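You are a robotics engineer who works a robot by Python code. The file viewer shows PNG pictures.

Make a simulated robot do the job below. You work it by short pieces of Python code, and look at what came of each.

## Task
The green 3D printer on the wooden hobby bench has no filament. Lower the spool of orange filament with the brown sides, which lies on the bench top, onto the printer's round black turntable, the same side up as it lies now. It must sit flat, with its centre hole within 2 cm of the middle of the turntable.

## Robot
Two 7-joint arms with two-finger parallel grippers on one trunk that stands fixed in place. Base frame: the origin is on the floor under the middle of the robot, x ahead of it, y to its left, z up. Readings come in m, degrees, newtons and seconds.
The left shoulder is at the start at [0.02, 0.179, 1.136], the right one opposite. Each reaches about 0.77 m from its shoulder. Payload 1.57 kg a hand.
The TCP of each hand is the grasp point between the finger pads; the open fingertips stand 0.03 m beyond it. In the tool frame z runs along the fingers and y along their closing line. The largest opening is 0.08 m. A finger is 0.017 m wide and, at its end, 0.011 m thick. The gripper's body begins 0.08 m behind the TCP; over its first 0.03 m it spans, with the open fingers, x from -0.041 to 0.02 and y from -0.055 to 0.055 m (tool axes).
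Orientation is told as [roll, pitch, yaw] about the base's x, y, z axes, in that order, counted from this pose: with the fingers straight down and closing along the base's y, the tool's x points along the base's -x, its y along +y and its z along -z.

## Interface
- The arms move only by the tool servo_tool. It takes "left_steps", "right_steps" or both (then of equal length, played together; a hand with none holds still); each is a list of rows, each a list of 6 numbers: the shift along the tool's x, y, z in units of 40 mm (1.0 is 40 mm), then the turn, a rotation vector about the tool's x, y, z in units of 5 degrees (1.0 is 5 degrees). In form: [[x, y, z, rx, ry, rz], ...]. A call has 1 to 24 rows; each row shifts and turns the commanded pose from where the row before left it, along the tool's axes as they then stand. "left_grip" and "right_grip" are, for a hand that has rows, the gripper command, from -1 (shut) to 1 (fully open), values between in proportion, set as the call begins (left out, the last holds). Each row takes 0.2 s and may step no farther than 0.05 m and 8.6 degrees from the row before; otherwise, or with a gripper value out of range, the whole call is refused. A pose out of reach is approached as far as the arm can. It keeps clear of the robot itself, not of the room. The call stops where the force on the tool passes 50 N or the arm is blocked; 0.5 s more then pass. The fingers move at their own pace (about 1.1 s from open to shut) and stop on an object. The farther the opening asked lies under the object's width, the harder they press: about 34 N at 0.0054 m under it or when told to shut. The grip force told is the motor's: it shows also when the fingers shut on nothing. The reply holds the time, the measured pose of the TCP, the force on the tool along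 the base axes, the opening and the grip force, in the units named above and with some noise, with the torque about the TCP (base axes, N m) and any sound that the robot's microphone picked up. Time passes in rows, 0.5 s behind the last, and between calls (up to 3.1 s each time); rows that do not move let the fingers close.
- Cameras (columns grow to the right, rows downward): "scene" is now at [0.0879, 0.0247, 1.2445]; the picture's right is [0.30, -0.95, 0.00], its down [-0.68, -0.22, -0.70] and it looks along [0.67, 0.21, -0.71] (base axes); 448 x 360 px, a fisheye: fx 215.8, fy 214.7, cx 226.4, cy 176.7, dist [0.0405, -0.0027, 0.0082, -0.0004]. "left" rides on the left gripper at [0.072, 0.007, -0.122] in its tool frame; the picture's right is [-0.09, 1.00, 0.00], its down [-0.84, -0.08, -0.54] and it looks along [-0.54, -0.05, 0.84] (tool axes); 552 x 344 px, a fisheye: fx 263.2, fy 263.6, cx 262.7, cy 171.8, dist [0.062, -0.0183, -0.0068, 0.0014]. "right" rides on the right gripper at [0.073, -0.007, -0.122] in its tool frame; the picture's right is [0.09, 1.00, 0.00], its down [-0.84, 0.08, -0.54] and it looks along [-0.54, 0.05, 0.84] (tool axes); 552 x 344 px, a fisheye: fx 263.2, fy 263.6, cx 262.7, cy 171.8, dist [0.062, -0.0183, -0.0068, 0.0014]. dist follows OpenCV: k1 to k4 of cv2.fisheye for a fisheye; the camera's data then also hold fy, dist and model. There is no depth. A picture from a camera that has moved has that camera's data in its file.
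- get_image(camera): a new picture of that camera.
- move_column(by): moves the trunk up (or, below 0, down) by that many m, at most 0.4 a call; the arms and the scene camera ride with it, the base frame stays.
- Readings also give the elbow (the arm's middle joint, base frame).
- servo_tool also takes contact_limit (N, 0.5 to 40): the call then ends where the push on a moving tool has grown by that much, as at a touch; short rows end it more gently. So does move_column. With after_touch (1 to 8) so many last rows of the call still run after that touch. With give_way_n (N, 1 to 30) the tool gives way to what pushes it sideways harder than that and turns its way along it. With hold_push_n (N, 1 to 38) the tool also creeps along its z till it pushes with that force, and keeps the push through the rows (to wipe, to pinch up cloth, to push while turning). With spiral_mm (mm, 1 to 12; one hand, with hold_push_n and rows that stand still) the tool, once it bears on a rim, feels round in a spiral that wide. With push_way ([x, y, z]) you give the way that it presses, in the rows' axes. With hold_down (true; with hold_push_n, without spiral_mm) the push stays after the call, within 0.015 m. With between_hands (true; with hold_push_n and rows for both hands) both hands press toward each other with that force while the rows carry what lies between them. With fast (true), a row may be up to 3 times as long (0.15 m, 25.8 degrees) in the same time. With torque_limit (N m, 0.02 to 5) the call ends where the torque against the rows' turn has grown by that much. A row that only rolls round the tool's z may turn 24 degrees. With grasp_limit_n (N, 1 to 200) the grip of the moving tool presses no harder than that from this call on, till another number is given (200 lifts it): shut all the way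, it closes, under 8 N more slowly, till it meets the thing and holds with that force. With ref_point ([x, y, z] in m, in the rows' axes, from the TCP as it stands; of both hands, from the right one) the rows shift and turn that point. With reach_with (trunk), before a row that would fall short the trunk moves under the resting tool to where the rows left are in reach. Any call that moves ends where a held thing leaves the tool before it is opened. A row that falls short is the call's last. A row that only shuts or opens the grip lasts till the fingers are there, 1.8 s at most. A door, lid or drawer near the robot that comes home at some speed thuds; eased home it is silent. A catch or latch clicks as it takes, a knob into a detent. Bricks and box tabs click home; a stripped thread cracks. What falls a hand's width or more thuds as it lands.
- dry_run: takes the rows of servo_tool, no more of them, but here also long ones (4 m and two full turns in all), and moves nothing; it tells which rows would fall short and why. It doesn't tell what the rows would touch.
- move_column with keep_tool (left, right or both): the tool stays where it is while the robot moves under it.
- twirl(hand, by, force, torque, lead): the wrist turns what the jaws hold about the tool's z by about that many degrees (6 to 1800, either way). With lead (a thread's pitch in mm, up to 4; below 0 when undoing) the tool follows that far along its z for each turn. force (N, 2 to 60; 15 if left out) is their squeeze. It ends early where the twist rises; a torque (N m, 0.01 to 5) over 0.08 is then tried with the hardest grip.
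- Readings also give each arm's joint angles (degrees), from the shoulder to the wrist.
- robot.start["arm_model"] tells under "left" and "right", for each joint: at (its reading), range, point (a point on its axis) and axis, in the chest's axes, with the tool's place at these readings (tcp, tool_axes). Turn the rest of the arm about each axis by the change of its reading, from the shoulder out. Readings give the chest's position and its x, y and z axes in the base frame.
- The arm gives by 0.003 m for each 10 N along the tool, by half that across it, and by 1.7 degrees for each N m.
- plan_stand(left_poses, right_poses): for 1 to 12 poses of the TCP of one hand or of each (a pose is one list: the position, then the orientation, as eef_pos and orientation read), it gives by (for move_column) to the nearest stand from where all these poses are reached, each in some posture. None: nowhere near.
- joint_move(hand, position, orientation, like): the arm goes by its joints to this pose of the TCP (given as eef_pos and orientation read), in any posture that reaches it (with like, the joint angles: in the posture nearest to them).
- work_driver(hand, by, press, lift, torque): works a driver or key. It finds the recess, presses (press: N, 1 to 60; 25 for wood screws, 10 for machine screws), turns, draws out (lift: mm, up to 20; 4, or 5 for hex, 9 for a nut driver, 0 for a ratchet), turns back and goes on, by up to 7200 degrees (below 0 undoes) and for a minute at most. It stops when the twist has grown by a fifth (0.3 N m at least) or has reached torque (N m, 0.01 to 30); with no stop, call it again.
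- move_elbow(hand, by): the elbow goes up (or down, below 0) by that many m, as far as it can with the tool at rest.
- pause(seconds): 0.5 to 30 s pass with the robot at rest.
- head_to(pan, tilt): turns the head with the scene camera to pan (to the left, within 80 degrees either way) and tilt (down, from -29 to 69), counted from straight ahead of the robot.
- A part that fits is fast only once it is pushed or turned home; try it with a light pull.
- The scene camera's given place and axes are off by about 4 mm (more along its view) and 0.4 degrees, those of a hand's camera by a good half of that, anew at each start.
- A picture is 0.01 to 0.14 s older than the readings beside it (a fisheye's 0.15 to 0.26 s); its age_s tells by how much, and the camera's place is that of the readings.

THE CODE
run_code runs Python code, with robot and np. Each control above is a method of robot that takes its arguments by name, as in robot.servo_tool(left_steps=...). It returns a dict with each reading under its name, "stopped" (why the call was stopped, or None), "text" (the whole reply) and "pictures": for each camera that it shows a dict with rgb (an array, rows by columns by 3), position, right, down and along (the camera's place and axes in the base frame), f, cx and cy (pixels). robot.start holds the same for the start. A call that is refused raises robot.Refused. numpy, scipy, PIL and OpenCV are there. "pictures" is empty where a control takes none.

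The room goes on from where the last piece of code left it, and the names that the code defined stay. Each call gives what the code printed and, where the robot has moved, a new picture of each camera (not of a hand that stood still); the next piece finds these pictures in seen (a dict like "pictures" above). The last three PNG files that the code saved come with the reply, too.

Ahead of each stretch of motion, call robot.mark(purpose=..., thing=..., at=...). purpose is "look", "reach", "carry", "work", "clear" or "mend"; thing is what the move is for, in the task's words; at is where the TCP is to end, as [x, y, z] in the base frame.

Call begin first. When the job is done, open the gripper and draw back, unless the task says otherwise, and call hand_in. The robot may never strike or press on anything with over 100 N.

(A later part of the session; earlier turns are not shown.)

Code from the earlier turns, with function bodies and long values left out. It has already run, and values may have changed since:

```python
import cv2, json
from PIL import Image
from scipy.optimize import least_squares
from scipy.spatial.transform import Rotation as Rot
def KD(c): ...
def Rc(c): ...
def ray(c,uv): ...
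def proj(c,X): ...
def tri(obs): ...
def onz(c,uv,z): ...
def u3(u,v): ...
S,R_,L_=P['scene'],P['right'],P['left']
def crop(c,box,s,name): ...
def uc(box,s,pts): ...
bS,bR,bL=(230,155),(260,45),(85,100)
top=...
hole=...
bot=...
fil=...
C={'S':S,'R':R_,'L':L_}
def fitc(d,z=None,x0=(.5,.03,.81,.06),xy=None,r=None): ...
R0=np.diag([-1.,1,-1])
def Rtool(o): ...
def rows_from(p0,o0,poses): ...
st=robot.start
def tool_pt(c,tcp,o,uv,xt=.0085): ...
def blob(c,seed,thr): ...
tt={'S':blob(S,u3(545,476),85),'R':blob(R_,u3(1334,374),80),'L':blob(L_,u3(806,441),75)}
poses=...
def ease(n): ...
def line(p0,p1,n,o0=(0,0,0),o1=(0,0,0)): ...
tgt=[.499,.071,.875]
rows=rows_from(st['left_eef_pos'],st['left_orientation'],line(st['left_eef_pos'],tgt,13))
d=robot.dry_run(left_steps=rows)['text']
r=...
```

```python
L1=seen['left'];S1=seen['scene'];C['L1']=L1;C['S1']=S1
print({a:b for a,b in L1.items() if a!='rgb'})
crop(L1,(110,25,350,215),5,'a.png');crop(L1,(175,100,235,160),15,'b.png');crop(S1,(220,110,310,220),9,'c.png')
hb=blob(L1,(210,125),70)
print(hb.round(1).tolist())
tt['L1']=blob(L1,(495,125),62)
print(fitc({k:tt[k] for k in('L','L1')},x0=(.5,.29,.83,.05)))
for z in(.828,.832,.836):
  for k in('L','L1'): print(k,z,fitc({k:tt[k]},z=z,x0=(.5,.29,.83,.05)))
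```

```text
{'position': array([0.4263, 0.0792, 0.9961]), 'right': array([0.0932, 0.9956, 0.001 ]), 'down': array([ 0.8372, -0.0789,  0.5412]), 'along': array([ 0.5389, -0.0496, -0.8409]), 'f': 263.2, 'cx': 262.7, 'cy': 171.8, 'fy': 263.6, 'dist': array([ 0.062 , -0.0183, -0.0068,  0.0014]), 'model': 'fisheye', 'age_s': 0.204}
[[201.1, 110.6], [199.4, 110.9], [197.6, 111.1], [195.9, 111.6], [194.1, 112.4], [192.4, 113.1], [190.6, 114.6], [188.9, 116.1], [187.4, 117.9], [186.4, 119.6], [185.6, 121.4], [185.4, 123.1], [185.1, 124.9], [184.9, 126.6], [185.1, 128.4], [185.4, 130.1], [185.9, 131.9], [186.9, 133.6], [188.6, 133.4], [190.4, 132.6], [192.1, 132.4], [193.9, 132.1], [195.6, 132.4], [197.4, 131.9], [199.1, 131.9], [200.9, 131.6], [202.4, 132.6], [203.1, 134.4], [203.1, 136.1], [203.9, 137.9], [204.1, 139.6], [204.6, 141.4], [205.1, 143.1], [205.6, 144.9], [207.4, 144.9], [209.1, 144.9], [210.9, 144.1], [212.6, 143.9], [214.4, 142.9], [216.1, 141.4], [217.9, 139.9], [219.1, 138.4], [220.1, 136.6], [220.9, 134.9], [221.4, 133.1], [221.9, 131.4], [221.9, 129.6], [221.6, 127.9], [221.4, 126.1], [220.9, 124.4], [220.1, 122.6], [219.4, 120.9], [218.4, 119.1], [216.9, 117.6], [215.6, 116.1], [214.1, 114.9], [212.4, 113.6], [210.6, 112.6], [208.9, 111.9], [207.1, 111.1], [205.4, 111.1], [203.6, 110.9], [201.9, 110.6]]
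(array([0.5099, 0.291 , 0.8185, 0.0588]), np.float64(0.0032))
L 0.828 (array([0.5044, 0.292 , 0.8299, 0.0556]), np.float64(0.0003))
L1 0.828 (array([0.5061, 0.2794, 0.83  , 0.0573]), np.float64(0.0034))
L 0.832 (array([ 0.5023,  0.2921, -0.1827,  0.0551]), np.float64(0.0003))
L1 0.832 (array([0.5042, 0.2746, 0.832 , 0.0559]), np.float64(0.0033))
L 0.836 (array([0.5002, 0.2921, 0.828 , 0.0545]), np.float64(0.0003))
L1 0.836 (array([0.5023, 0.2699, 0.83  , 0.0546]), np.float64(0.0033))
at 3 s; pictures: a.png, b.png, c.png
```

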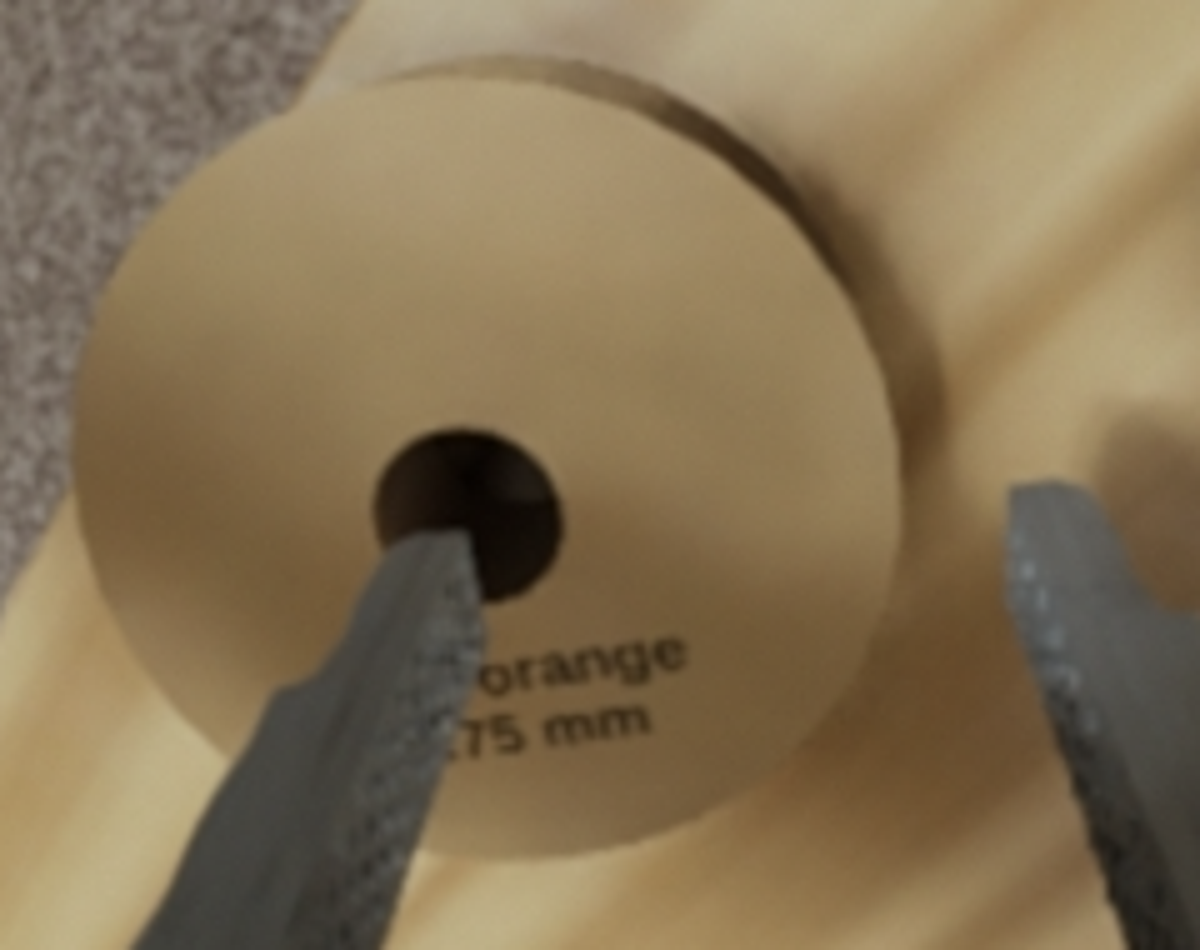

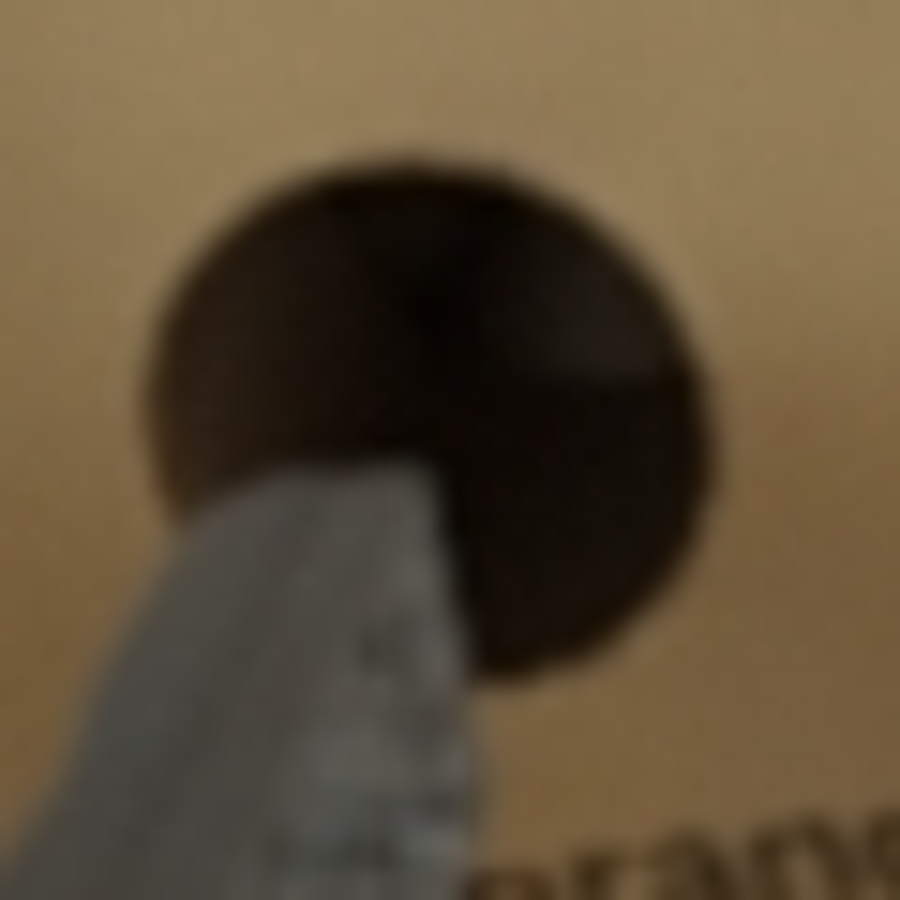

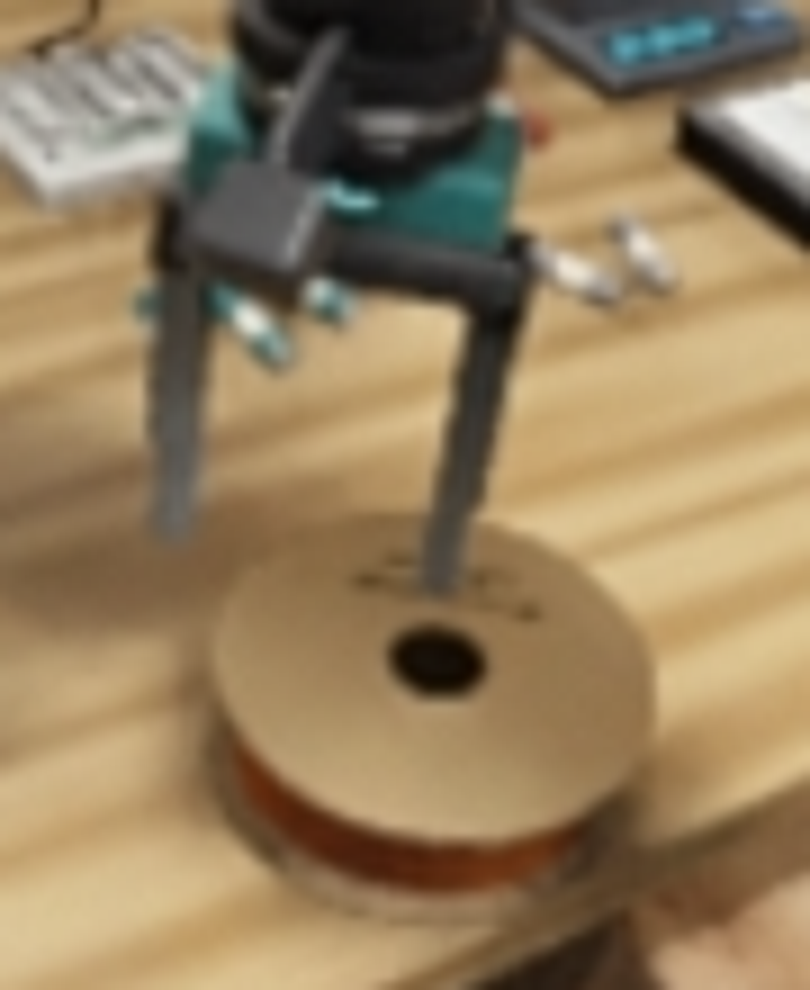

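```python
hole['L1']=[p for i,p in enumerate(hb) if i<17 or i>33]
top['L1']=uc((110,25),5,[(470,78),(600,100),(700,148),(790,222),(860,320),(900,450),(897,560),(700,822),(540,859),(420,850),(220,750),(130,640),(78,510),(85,350),(150,220),(280,117)])
bot['L1']=uc((110,25),5,[(420,66),(500,53),(580,62),(660,88),(740,133)])
print('top',fitc({k:top[k] for k in('L','L1')}));print('hole',fitc({k:hole[k] for k in('L','L1')},x0=(.5,.03,.81,.015)))
for z in(.805,.808,.812):
    t=fitc({'L1':top['L1']},z=z);print(z,t,fitc({'L1':hole['L1']},z=z,x0=(.5,.03,.81,.015)),fitc({'L1':bot['L1']},xy=t[0][:2],r=t[0][3],x0=(.5,.03,.76,.06)))
for uv in uc((110,25),5,[(470,531),(412,533),(1008,487),(1070,483),(322,676),(275,690)]):
    print(tool_pt(L1,r['left_eef_pos'],r['left_orientation'],uv))
for uv in uc((110,25),5,[(488,625),(1005,585)]):
    print('far',tool_pt(L1,r['left_eef_pos'],r['left_orientation'],uv,-.0085))
# scene: fingertips vs prediction
tp=np.array(r['left_eef_pos'])
print(proj(S1,[tp+[0,-.038,-.03],tp+[0,.038,-.03]]),uc((220,110),9,[(440,592),(173,538)]))
print(proj(S1,[.499,.031,.81]),uc((220,110),9,[(437,661)]))
crop(L1,(420,40,552,210),6,'a.png')
```

```text
top (array([0.5037, 0.0237, 0.8019, 0.0695]), np.float64(0.001))
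hole (array([0.5046, 0.0237, 0.802 , 0.0152]), np.float64(0.0005))
0.805 (array([0.5036, 0.025 , 0.8119, 0.0685]), np.float64(0.0002)) (array([0.5036, 0.0246, 0.81  , 0.015 ]), np.float64(0.0001)) (array([0.5   , 0.03  , 0.7608, 0.06  ]), np.float64(0.0002))
0.808 (array([0.5024, 0.0258, 1.7642, 0.0675]), np.float64(0.0002)) (array([0.5024, 0.0254, 0.81  , 0.0148]), np.float64(0.0001)) (array([0.5   , 0.023 , 0.7649, 0.06  ]), np.float64(0.0002))
0.812 (array([0.5008, 0.0269, 0.8135, 0.066 ]), np.float64(0.0002)) (array([0.5007, 0.0266, 0.81  , 0.0145]), np.float64(0.0001)) (array([0.5   , 0.03  , 0.7688, 0.06  ]), np.float64(0.0002))
[ 0.0085 -0.0355  0.0309]
[ 0.0085 -0.0437  0.0324]
[0.0085 0.0327 0.0297]
[0.0085 0.0405 0.0297]
[ 0.0085 -0.0451 -0.0041]
[ 0.0085 -0.0499 -0.0062]
far [-0.0085 -0.0377  0.0375]
far [-0.0085  0.0332  0.0363]
[[270.54485188 176.02823028]
 [242.71079465 169.94405953]] [array([268.44444444, 175.33333333]), array([238.77777778, 169.33333333])]
[[269.4785572  184.71370405]] [array([268.11111111, 183.        ])]
at 3 s; pictures: a.png
```

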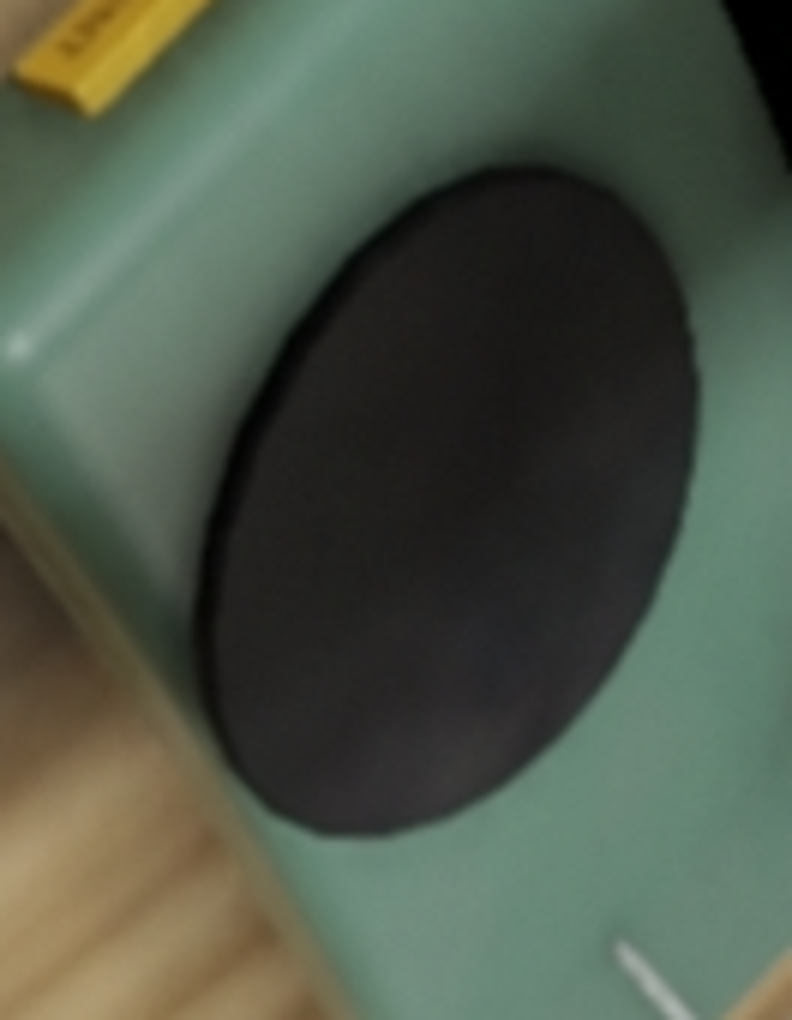

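```python
tt['L1']=uc((420,40),6,[(530,166),(620,195),(675,275),(698,390),(685,510),(640,630),(560,738),(460,812),(360,837),(280,815),(225,720),(214,620),(230,500),(280,370),(350,270),(440,195)])
camof={'S':'s','S1':'s','L':'l','L1':'l','R':'r'}
tcp1=np.array(r['left_eef_pos']);o1=r['left_orientation']
def tw(tcp,o,v): return np.array(tcp)+Rtool(o)@np.array(v)
known=[('L1',tw(tcp1,o1,[.0085,-.0341,.03]),uc((110,25),5,[(470,531)])[0],1.5),
('L1',tw(tcp1,o1,[.0085,.0341,.03]),uc((110,25),5,[(1008,487)])[0],1.5),
('R',tw(st['right_eef_pos'],st['right_orientation'],[.0085,-.04,.03]),u3(598,367),1.5),
('R',tw(st['right_eef_pos'],st['right_orientation'],[.0085,.04,.03]),u3(983,399),1.5),
('S1',tcp1+[0,-.038,-.03],np.array([268.44,175.33]),.8),('S1',tcp1+[0,.038,-.03],np.array([238.78,169.33]),.8),
('S',np.array(st['left_eef_pos'])+[0,-.044,-.03],u3(463,331),1.),('S',np.array(st['left_eef_pos'])+[0,.044,-.03],u3(356,319),1.),
('S',np.array(st['right_eef_pos'])+[0,-.044,-.03],u3(1082,345),1.),('S',np.array(st['right_eef_pos'])+[0,.044,-.03],u3(934,313),1.5)]
pts=[[('S',u3(505,408)),('R',u3(1384,514)),('L',u3(977,571)),('L1',uc((420,40),6,[(621,945)])[0])],
[('S',u3(446,522)),('R',u3(1451,255)),('L',u3(897,271))],
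[('S',u3(424,451)),('R',u3(1484,400)),('L',u3(1062,423))],
[('S',u3(320,566)),('R',u3(1565,166)),('L',u3(1076,84))],
[('S',u3(762,428)),('R',u3(990,584)),('L',u3(604,679))],
[('S',u3(1274,381)),('R',u3(166,843)),('L',u3(157,919))]]
def adj(c,d):
    c2=dict(c);M=Rc(c);c2['position']=c['position']+M.T@d[:3]
    M2=Rot.from_rotvec(np.radians(d[3:6])).as_matrix().T@M
    c2['right'],c2['down'],c2['along']=M2;return c2
def ba():
    views=list(camof)
    X0=np.concatenate([tri([(C[k],uv) for k,uv in p])[0] for p in pts])
    nv=len(views)
    def cams(x):
        m={'s':x[0:6],'l':x[6:12],'r':x[12:18]}
        return {k:adj(C[k],m[camof[k]]+x[18+6*i:24+6*i]) for i,k in enumerate(views)}
    o=18+6*nv
    def circ(c,uvs,cen,z,rad):
        out=[]
        for uv in uvs:
            X=onz(c,uv,z);d=X[:2]-cen;Y=np.r_[cen+d/np.linalg.norm(d)*rad,z]
            out.append(np.linalg.norm(proj(c,Y)[0]-uv)*np.sign(np.linalg.norm(d)-rad))
        return np.array(out)/.5*min(1,np.sqrt(8/len(uvs)))
    def res(x):
        cs=cams(x);g=x[o:o+10];rs=[x[0:3]/.004,x[3:6]/.4,x[6:9]/.0023,x[9:12]/.25,x[12:15]/.0023,x[15:18]/.25]
        for i in range(nv): rs+= [x[18+6*i:21+6*i]/.0007,x[21+6*i:24+6*i]/.1]
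        for k in top: rs.append(circ(cs[k],top[k],g[:2],g[2],g[3]))
        for k in hole: rs.append(circ(cs[k],hole[k][::max(1,len(hole[k])//12)],g[:2],g[2],g[4]))
        for k in bot: rs.append(circ(cs[k],bot[k],g[:2],g[5],g[3]))
        for k in tt: rs.append(circ(cs[k],tt[k][::max(1,len(tt[k])//12)],g[6:8],g[8],g[9])*.7)
        for k,X,uv,s in known: rs.append((proj(cs[k],X)[0]-uv)/s)
        for i,p in enumerate(pts):
            for k,uv in p: rs.append((proj(cs[k],x[o+10+3*i:o+13+3*i])[0]-uv)/.7)
        return np.concatenate(rs)
    x0=np.r_[np.zeros(o),.5,.028,.808,.068,.015,.765,.505,.29,.828,.056,X0]
    s=least_squares(res,x0,x_scale='jac');sd=np.sqrt(np.diag(np.linalg.inv(s.jac.T@s.jac)))
    print('rms',np.sqrt(np.mean(s.fun**2)));print(s.x[:o].reshape(-1,6).round(4));print(s.x[o:o+10].round(4));print(sd[o:o+10].round(4))
    return s.x,s.x[o:o+10]
np.set_printoptions(suppress=True,linewidth=150)
xx,G=ba()
```

```text
rms 0.5298125868339705
[[ 0.0018  0.     -0.0004 -0.3919  0.4951 -0.3301]
 [ 0.0021  0.0001 -0.0013 -0.1257 -0.0005 -0.2113]
 [ 0.0012 -0.0003  0.0016 -0.1437 -0.0738  0.0172]
 [-0.0001  0.0002 -0.     -0.0696 -0.0045 -0.0179]
 [ 0.0002 -0.0002  0.      0.0451  0.0354 -0.0027]
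 [ 0.0001  0.0002  0.0005 -0.0694  0.0096 -0.0636]
 [ 0.0001 -0.0002 -0.0006  0.0493 -0.0096  0.0298]
 [ 0.0001 -0.      0.0001 -0.023  -0.0118  0.0027]]
[0.5033 0.0267 0.8061 0.0689 0.0151 0.7621 0.509  0.2937 0.8229 0.0568]
[0.0009 0.0006 0.0017 0.0003 0.0002 0.0019 0.0012 0.001  0.0017 0.0003]
at 3 s; pictures: none, as the robot has not moved
```

```python
p0=np.array(r['left_eef_pos']);grasp=np.array([.5033,.0674,.802])
poses=[]
n=15
for i in range(1,n+1):
    s=i/n;a=min(1,s/.36);a=a*a*(3-2*a)
    poses.append((np.r_[p0[:2]+(grasp[:2]-p0[:2])*a,p0[2]+(grasp[2]-p0[2])*s],[0,0,0]))
robot.mark(purpose='reach',thing='spool of orange filament',at=grasp.tolist())
r=robot.servo_tool(left_steps=rows_from(p0,r['left_orientation'],poses),contact_limit=5);print(r['stopped'],r['text'])
```

```text
None clock: 6.4
left_eef_pos: [0.5025, 0.0697, 0.8026]
left_orientation: [0.0, 0.0, 0.0]
left_ft_force: [-0.3, -0.4, 1.4]
left_torque: [0.02, -0.07, -0.01]
left_finger_gap: 0.0682
left_gripper_force: 0.2
left_joint angles: [78.8, 16.6, -96.2, 61.0, 85.0, -76.7, 45.6]
left_elbow: [0.2985, 0.2354, 1.0782]
right_eef_pos: [0.4524, -0.0645, 1.116]
right_orientation: [0.0, 0.0, -0.1]
right_ft_force: [-0.3, -0.4, -0.2]
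right_torque: [0.05, -0.04, -0.01]
right_finger_gap: 0.0802
right_gripper_force: 0.0
right_joint angles: [103.2, 19.5, -71.7, 72.3, -84.3, 115.2, -124.0]
right_elbow: [0.297, -0.2508, 1.2083]
left joints allow a turn about the tool's z of: [210.0, -130.0]
trunk travel left (down, up): [-0.189, 0.381]
chest position: [0.0, 0.0004, 1.1369]
chest axes: [[1.0, 0.0, 0.0], [0.0, 1.0, 0.0], [0.0, 0.0, 1.0]]
head pan, tilt: [17.6, 45.6]
at 6 s; pictures: scene, left
```

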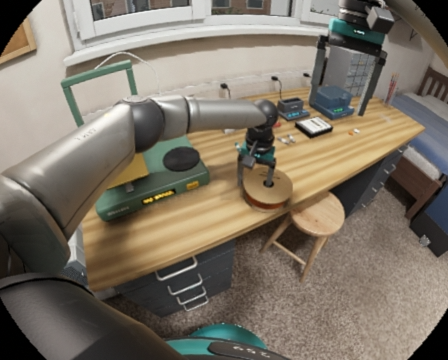

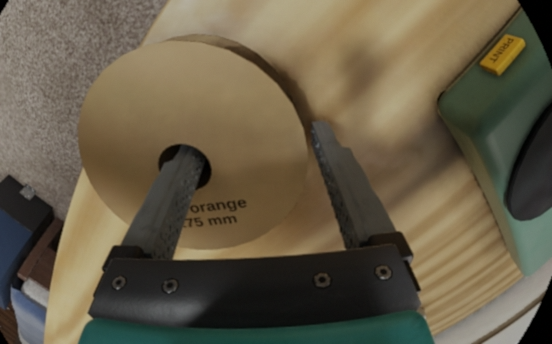

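```python
L2=seen['left'];crop(L2,(70,25,400,265),4,'a.png')
L2a=adj(L2,xx[6:12])
im=np.array(Image.open('a.png'))
def draw(im,c,cen,z,rad,box,s,col):
    a=np.linspace(0,2*np.pi,60);uv=proj(c,np.c_[cen[0]+rad*np.cos(a),cen[1]+rad*np.sin(a),np.full(60,z)])
    for u,v in uv: cv2.circle(im,(int((u+.5-box[0])*s),int((v+.5-box[1])*s)),2,col,-1)
draw(im,L2a,G[:2],G[2],G[3],(70,25),4,(255,0,0));draw(im,L2a,G[:2],G[2],G[4],(70,25),4,(255,0,0));draw(im,L2a,G[:2],G[5],G[3],(70,25),4,(0,0,255))
Image.fromarray(im).save('a.png')
```

```text
at 6 s; pictures: a.png
```

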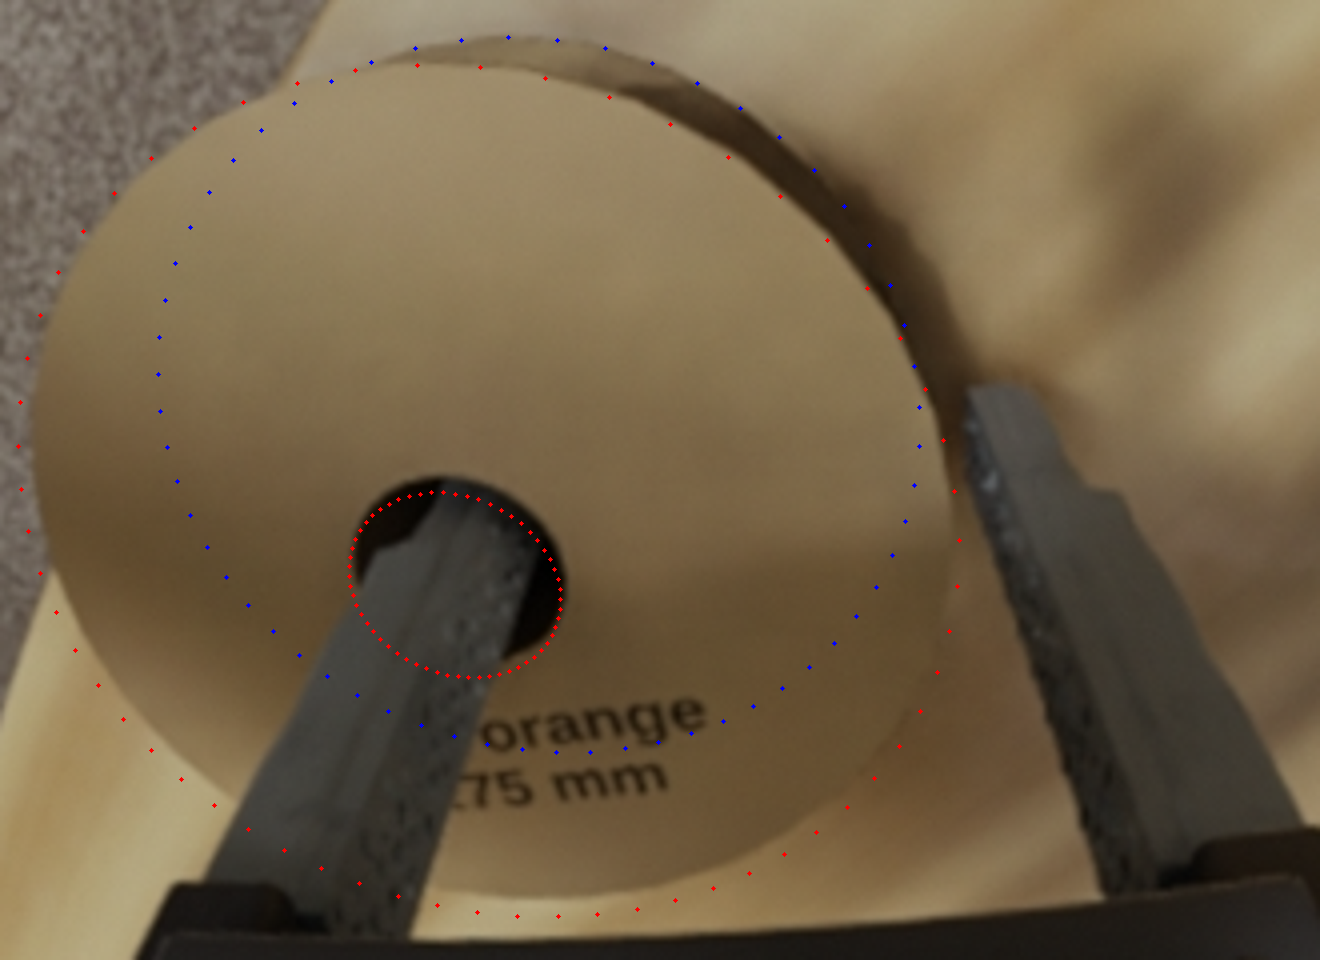

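```python
C['L2']=L2;camof['L2']='l'
top['L2']=uc((70,25),4,[(420,63),(545,74),(670,117),(780,192),(890,312),(935,415),(952,520),(700,868),(560,899),(440,888),(220,797),(120,685),(55,565),(32,440),(60,290),(150,165),(260,100)])
hole['L2']=uc((70,25),4,[(351,555),(375,502),(440,476),(505,492),(550,535),(567,590),(548,638),(510,657)])
bot['L2']=uc((70,25),4,[(420,48),(500,36),(600,47),(690,80)])
xx,G=ba()
robot.mark(purpose='reach',thing='spool of orange filament',at=list(r['left_eef_pos']))
r=robot.servo_tool(left_steps=[[0]*6],left_grip=-1);print(r['stopped'],r['text'])
```

```text
rms 0.6315006787629499
[[ 0.0014 -0.0001 -0.0011 -0.4363  0.5084 -0.2559]
 [ 0.0023  0.0007 -0.0016 -0.1035  0.0821 -0.1457]
 [ 0.001  -0.0003  0.0014 -0.1517 -0.1053  0.05  ]
 [-0.0001  0.0003 -0.     -0.0844 -0.0073 -0.0116]
 [ 0.0002 -0.0003  0.      0.0571  0.0391 -0.0044]
 [ 0.0002 -0.      0.0006 -0.0483  0.0273 -0.0565]
 [ 0.     -0.0009  0.0007  0.0589 -0.0255  0.0277]
 [ 0.0001 -0.      0.0001 -0.0243 -0.0168  0.008 ]
 [ 0.      0.001  -0.0014 -0.0271  0.0114  0.0055]]
[0.5042 0.0267 0.8037 0.0693 0.0155 0.7599 0.5098 0.2948 0.8217 0.0571]
[0.0009 0.0006 0.0016 0.0003 0.0001 0.0018 0.0011 0.001  0.0016 0.0003]
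None clock: 7.5
left_eef_pos: [0.5025, 0.0696, 0.8026]
left_orientation: [0.0, 0.0, -0.1]
left_ft_force: [-0.8, 0.1, 0.2]
left_mean force: [-0.07, 0.0, -0.13]
left_torque: [0.01, -0.01, 0.0]
left_finger_gap: 0.0562
left_gripper_force: 33.6
left_joint angles: [78.8, 16.6, -96.2, 61.0, 85.0, -76.6, 45.5]
left_elbow: [0.2985, 0.2354, 1.0782]
right_eef_pos: [0.4524, -0.0645, 1.116]
right_orientation: [0.0, 0.0, -0.1]
right_ft_force: [0.1, 0.0, -0.7]
right_mean force: [0.02, -0.1, -0.12]
right_torque: [0.04, 0.02, 0.0]
right_finger_gap: 0.0802
right_gripper_force: 0.1
right_joint angles: [103.2, 19.5, -71.7, 72.3, -84.3, 115.2, -124.0]
right_elbow: [0.297, -0.2508, 1.2083]
left joints allow a turn about the tool's z of: [210.0, -130.0]
trunk travel left (down, up): [-0.189, 0.381]
chest position: [0.0, 0.0004, 1.1369]
chest axes: [[1.0, 0.0, 0.0], [0.0, 1.0, 0.0], [0.0, 0.0, 1.0]]
head pan, tilt: [17.6, 45.6]
at 7 s; pictures: scene, left
```

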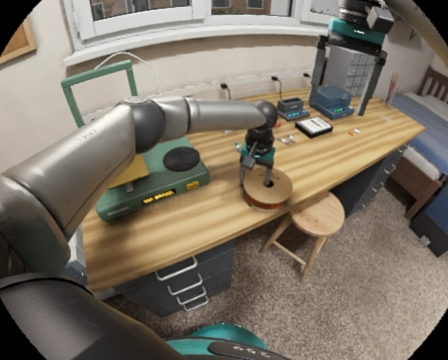

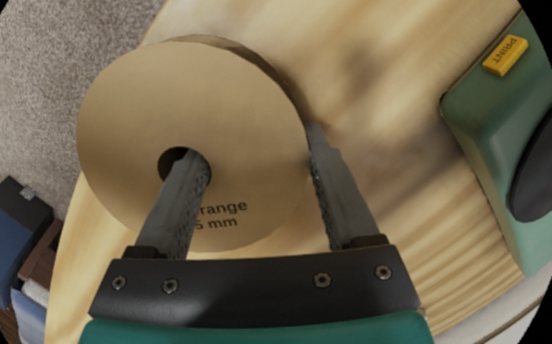

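```python
L3=seen['left'];pg=np.array(r['left_eef_pos'])
def bez(ctrl,n):
    from math import comb
    ctrl=np.array(ctrl,float);k=len(ctrl)-1
    return [sum(comb(k,i)*s**i*(1-s)**(k-i)*ctrl[i] for i in range(k+1)) for s in ease(n)]
tgt=[.5035,.11,.902]
poses=[(p,[0,0,0]) for p in bez([pg,pg+[0,0,.05],pg+[0,0,.095],tgt],9)]
rows=rows_from(pg,r['left_orientation'],poses)
d=robot.dry_run(left_steps=rows)['text'];print(d)
if 'every row' in d:
    robot.mark(purpose='carry',thing='spool of orange filament',at=tgt)
    r=robot.servo_tool(left_steps=rows);print(r['stopped'],r['text'])
```

```text
every row is in reach
None clock: 9.7
left_eef_pos: [0.5065, 0.108, 0.9012]
left_orientation: [0.1, 0.0, -0.1]
left_ft_force: [-0.3, 0.0, -3.1]
left_torque: [0.15, 0.01, -0.04]
left_finger_gap: 0.0562
left_gripper_force: 34.1
left_joint angles: [89.6, 25.1, -93.6, 70.1, 90.8, -86.4, 45.0]
left_elbow: [0.2948, 0.2762, 1.1261]
right_eef_pos: [0.4525, -0.0644, 1.1161]
right_orientation: [0.0, 0.0, -0.1]
right_ft_force: [-0.2, -0.3, -0.4]
right_torque: [-0.03, 0.0, -0.02]
right_finger_gap: 0.0802
right_gripper_force: 0.1
right_joint angles: [103.6, 19.3, -71.6, 71.8, -84.2, 115.5, -124.2]
right_elbow: [0.2933, -0.2501, 1.2103]
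left joints allow a turn about the tool's z of: [210.0, -120.0]
trunk travel left (down, up): [-0.189, 0.381]
chest position: [0.0008, 0.0002, 1.1333]
chest axes: [[1.0, 0.0, -0.0002], [0.0, 1.0, 0.0], [0.0002, 0.0, 1.0]]
head pan, tilt: [17.6, 45.6]
at 10 s; pictures: scene, left
```

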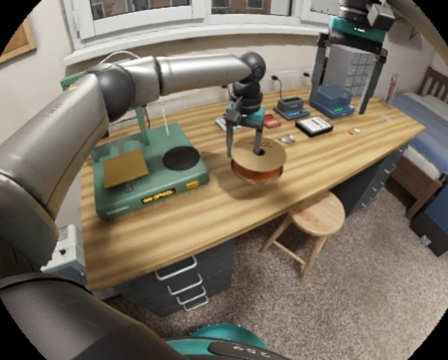

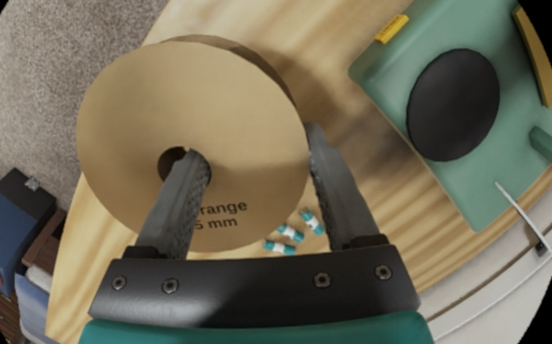

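```python
L4=seen['left'];C['L4a']=adj(L4,xx[6:12])
b4=blob(L4,(455,105),66)
f4=fitc({'L4a':b4},z=G[8]-.001,x0=(.5,.29,.83,.05));print(f4)
if np.hypot(*(f4[0][:2]-G[6:8]))<.006:
    p0=np.array(r['left_eef_pos']);tgt=[float(G[6]-.001),float(G[7]+.0412),.883]
    poses=[(p,[0,0,0]) for p in bez([p0,p0+[0,.12,.003],[tgt[0],tgt[1],.908],tgt],12)]
    rows=rows_from(p0,r['left_orientation'],poses)
    d=robot.dry_run(left_steps=rows)['text'];print(d,tgt)
    if 'every row' in d:
        robot.mark(purpose='carry',thing='spool of orange filament',at=tgt)
        r=robot.servo_tool(left_steps=rows);print(r['stopped'],r['text'])
```

```text
(array([0.4868, 0.3321, 0.83  , 0.0799]), np.float64(0.0319))
at 10 s; pictures: none, as the robot has not moved
```

```python
crop(L4,(380,20,552,200),5,'a.png');im=np.array(Image.open('a.png'))
draw(im,C['L4a'],G[6:8],G[8],G[9],(380,20),5,(255,0,0));Image.fromarray(im).save('a.png')
```

```text
at 10 s; pictures: a.png
```

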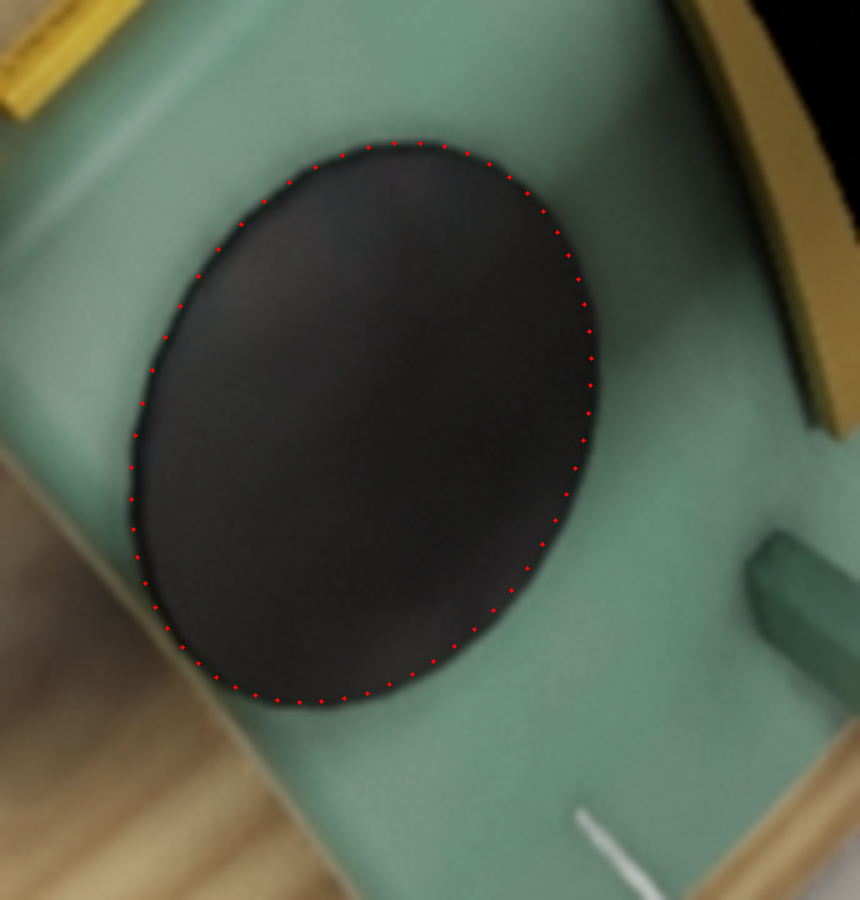

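```python
p0=np.array(r['left_eef_pos']);tgt=[.5095,.3365,.884]
cmd0=np.array([.5035,.11,.902])
poses=[(p,[0,0,0]) for p in bez([p0,p0+[0,.12,.003],[tgt[0],tgt[1],.908],tgt],12)]
rows=rows_from(p0,r['left_orientation'],poses)
d=robot.dry_run(left_steps=rows)['text'];print(d,tgt)
if 'every row' in d:
    robot.mark(purpose='carry',thing='spool of orange filament',at=tgt)
    r=robot.servo_tool(left_steps=rows);print(r['stopped'],r['text'])
```

```text
every row is in reach [0.5095, 0.3365, 0.884]
None clock: 12.5
left_eef_pos: [0.5073, 0.3364, 0.8837]
left_orientation: [0.0, -0.1, 0.3]
left_ft_force: [-0.1, 0.6, -3.5]
left_torque: [0.13, -0.02, 0.0]
left_finger_gap: 0.0562
left_gripper_force: 34.1
left_joint angles: [86.2, 46.6, -91.6, 60.1, 89.9, -84.8, 13.9]
left_elbow: [0.2387, 0.3705, 1.1165]
right_eef_pos: [0.4526, -0.0644, 1.1159]
right_orientation: [0.0, 0.0, -0.1]
right_ft_force: [0.3, 0.0, -0.7]
right_torque: [0.02, 0.0, -0.02]
right_finger_gap: 0.0802
right_gripper_force: 0.1
right_joint angles: [103.5, 19.4, -71.7, 71.9, -84.2, 115.4, -124.1]
right_elbow: [0.2933, -0.2501, 1.2103]
left joints allow a turn about the tool's z of: [180.0, -160.0]
trunk travel left (down, up): [-0.189, 0.381]
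chest position: [0.0008, 0.0003, 1.1338]
chest axes: [[1.0, 0.0, -0.0002], [0.0, 1.0, -0.0001], [0.0002, 0.0001, 1.0]]
head pan, tilt: [17.6, 45.6]
at 13 s; pictures: scene, left
```

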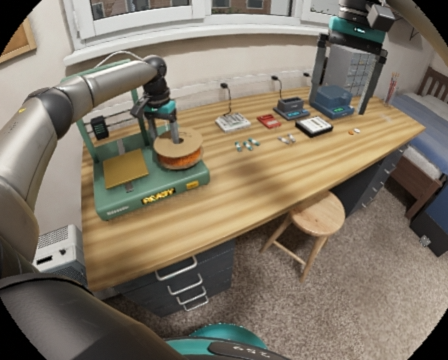

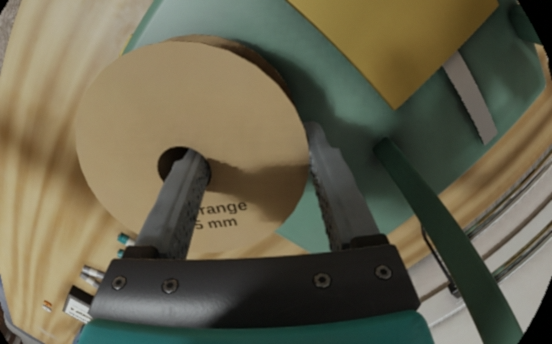

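```python
robot.mark(purpose='carry',thing='spool of orange filament',at=[.508,.3364,.866])
rows=[[0,0,s/40,0,0,0] for s in (4,4,3,3,2,2,2,2,2)]
r=robot.servo_tool(left_steps=rows,contact_limit=3);print(r['stopped'],r['text'])
```

```text
stopped in row 7 (left hand): the force on the tool changed by as much as was asked; the commanded pose now lies on the row's line, as far along as the tool got clock: 14.4
left_eef_pos: [0.5081, 0.3363, 0.8674]
left_orientation: [0.0, 0.0, 0.3]
left_ft_force: [1.1, 0.9, -2.2]
left_torque: [0.13, 0.03, 0.02]
left_finger_gap: 0.0562
left_gripper_force: 33.6
left_joint angles: [84.3, 46.2, -91.4, 59.3, 89.4, -83.2, 13.6]
left_elbow: [0.2419, 0.3692, 1.1111]
right_eef_pos: [0.4526, -0.0644, 1.1159]
right_orientation: [0.0, 0.0, -0.1]
right_ft_force: [-0.6, 0.7, -0.1]
right_torque: [0.01, -0.01, 0.01]
right_finger_gap: 0.0802
right_gripper_force: 0.0
right_joint angles: [103.5, 19.4, -71.7, 71.9, -84.2, 115.4, -124.1]
right_elbow: [0.2933, -0.2501, 1.2103]
left joints allow a turn about the tool's z of: [180.0, -160.0]
trunk travel left (down, up): [-0.187, 0.383]
chest position: [0.0008, 0.0003, 1.1338]
chest axes: [[1.0, 0.0, -0.0002], [0.0, 1.0, -0.0001], [0.0002, 0.0001, 1.0]]
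head pan, tilt: [17.6, 45.6]
stopped in row 7 (left hand): the force on the tool changed by as much as was asked; the commanded pose now lies on the row's line, as far along as the tool got
at 14 s; pictures: scene, left
```

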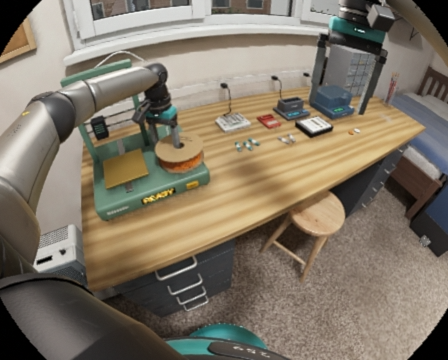

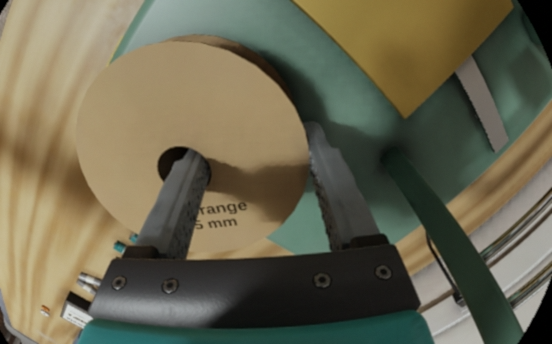

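```python
robot.mark(purpose='clear',thing='spool of orange filament',at=[.5081,.3363,.8664])
r=robot.servo_tool(left_steps=[[0,0,1/40,0,0,0],[0]*6,[0]*6],left_grip=0.69);print(r['stopped'],r['text'])
```

```text
None clock: 15.1
left_eef_pos: [0.5064, 0.3369, 0.8678]
left_orientation: [0.0, -0.1, 0.3]
left_ft_force: [0.6, -0.6, 0.4]
left_mean force: [0.44, 0.12, 0.13]
left_torque: [0.01, 0.0, 0.01]
left_finger_gap: 0.0669
left_gripper_force: 0.1
left_joint angles: [84.2, 46.1, -91.4, 59.1, 89.4, -83.1, 13.5]
left_elbow: [0.2419, 0.3692, 1.1111]
right_eef_pos: [0.4524, -0.0645, 1.116]
right_orientation: [0.0, 0.0, -0.1]
right_ft_force: [-1.4, 0.2, -0.1]
right_mean force: [-0.47, -0.03, -0.14]
right_torque: [0.02, 0.01, -0.02]
right_finger_gap: 0.0802
right_gripper_force: 0.0
right_joint angles: [103.5, 19.4, -71.7, 71.9, -84.2, 115.4, -124.1]
right_elbow: [0.2933, -0.2501, 1.2103]
left joints allow a turn about the tool's z of: [180.0, -160.0]
trunk travel left (down, up): [-0.187, 0.383]
chest position: [0.0006, 0.0002, 1.1338]
chest axes: [[1.0, 0.0, 0.0], [0.0, 1.0, 0.0], [0.0, 0.0, 1.0]]
head pan, tilt: [17.6, 45.6]
at 15 s; pictures: scene, left
```

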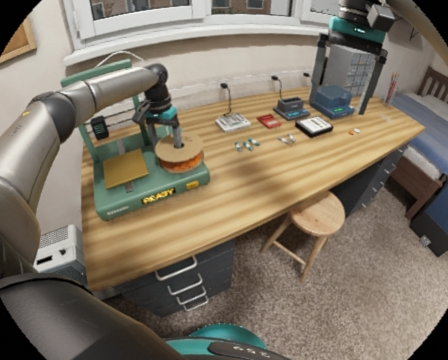

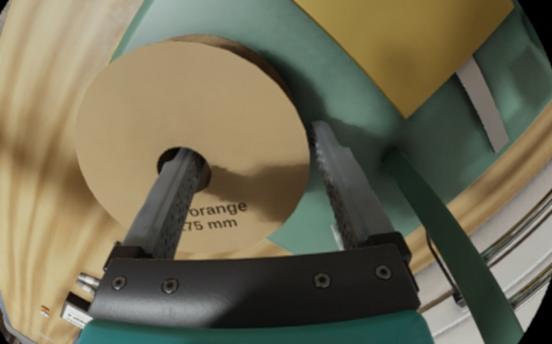

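```python
p0=np.array(r['left_eef_pos']);o0=r['left_orientation'];up=p0+[0,0,.06];end=[.42,.29,1.02]
print(robot.dry_run(left_steps=rows_from(p0,o0,[(up,o0),(end,o0)]))['text'])
robot.mark(purpose='clear',thing='spool of orange filament',at=end)
r=robot.servo_tool(left_steps=rows_from(p0,o0,line(p0,up,7,o0,o0)));print(r['stopped'],r['left_eef_pos'],r['left_ft_force'])
if r['stopped'] is None and r['left_ft_force'][2]>-2:
    p1=np.array(r['left_eef_pos']);o1=r['left_orientation']
    r=robot.servo_tool(left_steps=rows_from(p1,o1,[(p,o1) for p in bez([p1,p1+[-.015,-.01,.05],end],7)]),left_grip=1);print(r['stopped'],r['text'])
```

```text
every row is in reach
None [0.5082, 0.3365, 0.9275] [-0.8, 0.1, -0.7]
None clock: 18.6
left_eef_pos: [0.4176, 0.2916, 1.0189]
left_orientation: [0.0, -0.1, 0.4]
left_ft_force: [-0.1, -1.0, 0.6]
left_torque: [0.01, -0.01, -0.01]
left_finger_gap: 0.0796
left_gripper_force: 0.0
left_joint angles: [100.2, 60.0, -85.7, 93.9, 96.0, -102.7, 35.3]
left_elbow: [0.1892, 0.4192, 1.1673]
right_eef_pos: [0.4524, -0.0645, 1.116]
right_orientation: [0.0, 0.0, -0.1]
right_ft_force: [0.4, -0.1, 0.3]
right_torque: [0.01, -0.05, -0.03]
right_finger_gap: 0.0802
right_gripper_force: 0.0
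right_joint angles: [103.4, 19.4, -71.7, 72.0, -84.2, 115.3, -124.1]
right_elbow: [0.2953, -0.25, 1.2064]
left joints allow a turn about the tool's z of: [200.0, -130.0]
trunk travel left (down, up): [-0.187, 0.383]
chest position: [0.0003, 0.0009, 1.134]
chest axes: [[1.0, 0.0, 0.0], [0.0, 1.0, 0.0001], [0.0, -0.0001, 1.0]]
head pan, tilt: [17.6, 45.6]
at 19 s; pictures: scene, left
```

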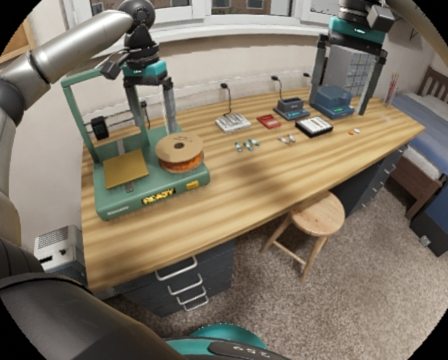

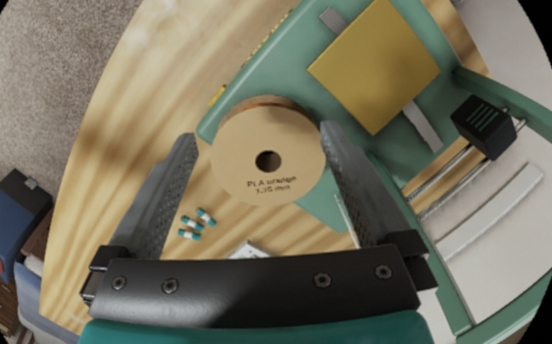

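```python
Lf=adj(seen['left'],xx[6:12]);Sf=adj(seen['scene'],xx[0:6]);Rf=adj(robot.get_image(camera='right')['pictures']['right'],xx[12:18])
zt=G[2]+(.8668-.8026)
obs=[]
for c,n in((Lf,'a.png'),(Sf,'b.png'),(Rf,'c.png')):
    uv=proj(c,[G[6],G[7],zt])[0];b=blob(c,uv,85);m=(b.max(0)+b.min(0))/2;print(uv,m,np.ptp(b,axis=0));obs.append((c,m))
    h=80 if c is Lf else 45;box=(int(uv[0]-h),int(uv[1]-h),int(uv[0]+h),int(uv[1]+h));s=5 if c is Lf else 9
    crop(c,box,s,n);im=np.array(Image.open(n))
    draw(im,c,G[6:8],zt,G[3],box,s,(255,0,0));draw(im,c,G[6:8],zt,G[4],box,s,(255,0,0));draw(im,c,G[6:8],zt-.044,G[3],box,s,(0,0,255));Image.fromarray(im).save(n)
X,e=tri(obs);print(X,e,'off',np.hypot(*(X[:2]-G[6:8])),'expected top',zt)
```

```text
[269.1883896  160.70743031] [267.625 161.125] [24.5 21. ]
[178.79406738 145.94829154] [178.75  145.125] [7.75 4.  ]
[458.1587589  135.95391673] [458.625 135.25 ] [12.   13.75]
[0.50762702 0.29275808 0.87195503] [array([-0.2, -0.1]), array([0.1, 0.3]), array([0.4, 0.5])] off 0.0029640320179474986 expected top 0.8679284985405297
at 19 s; pictures: a.png, b.png, c.png
```

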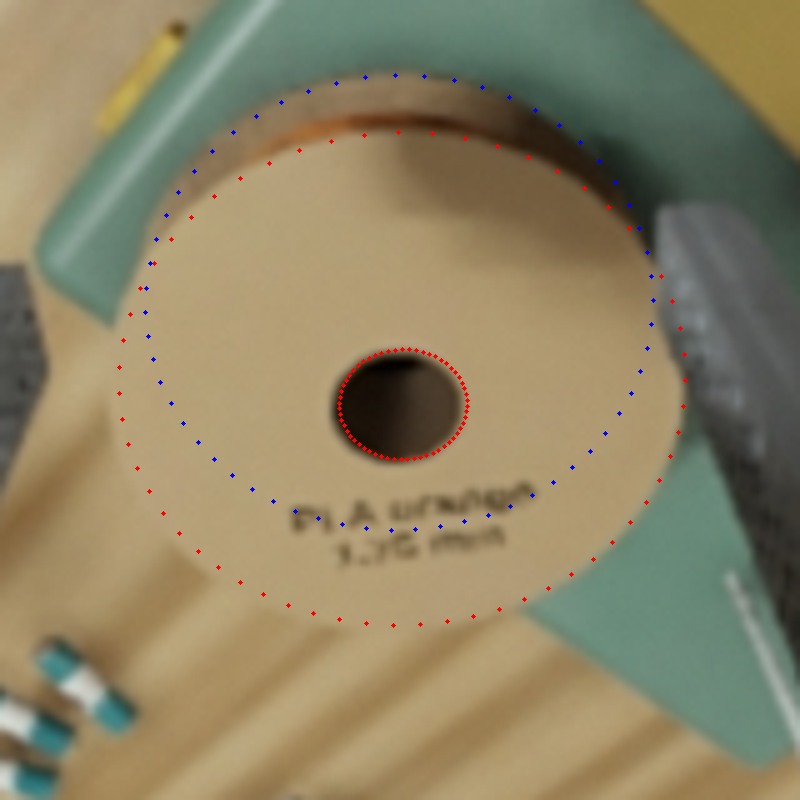

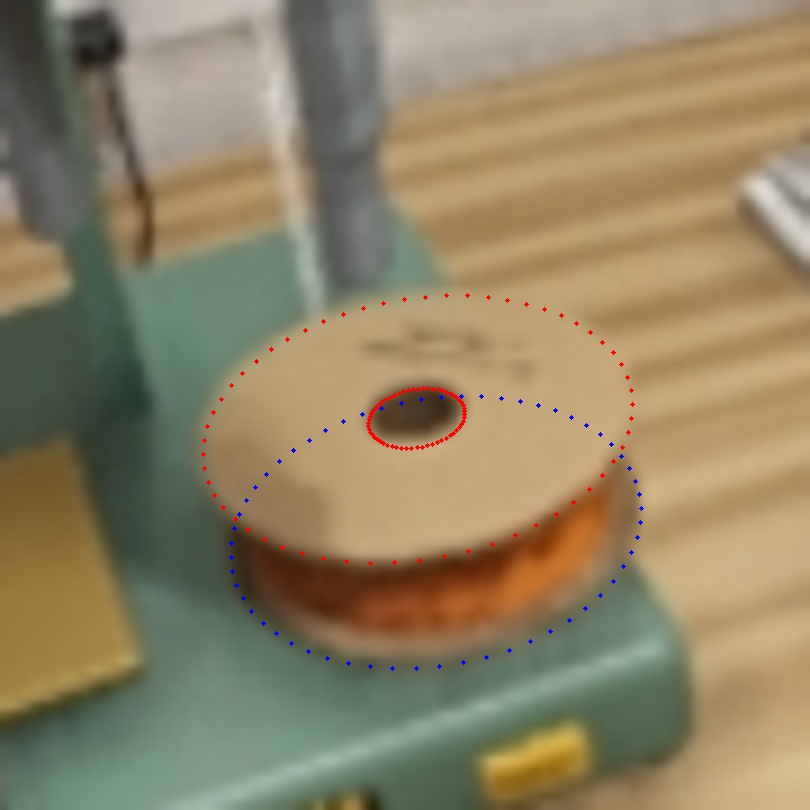

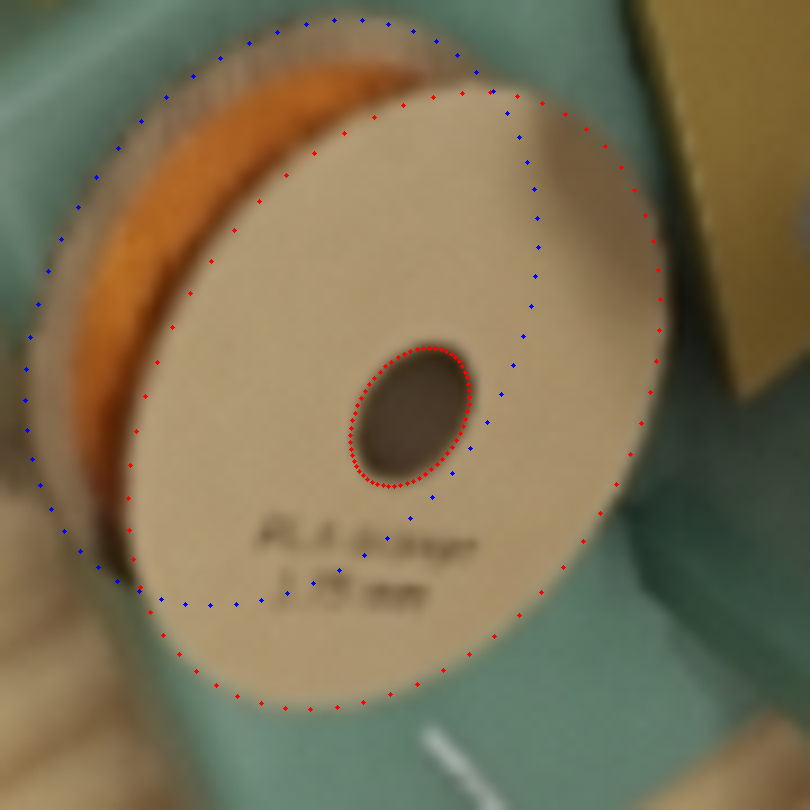

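Request:
hand_in()

```text
Handed in.
```

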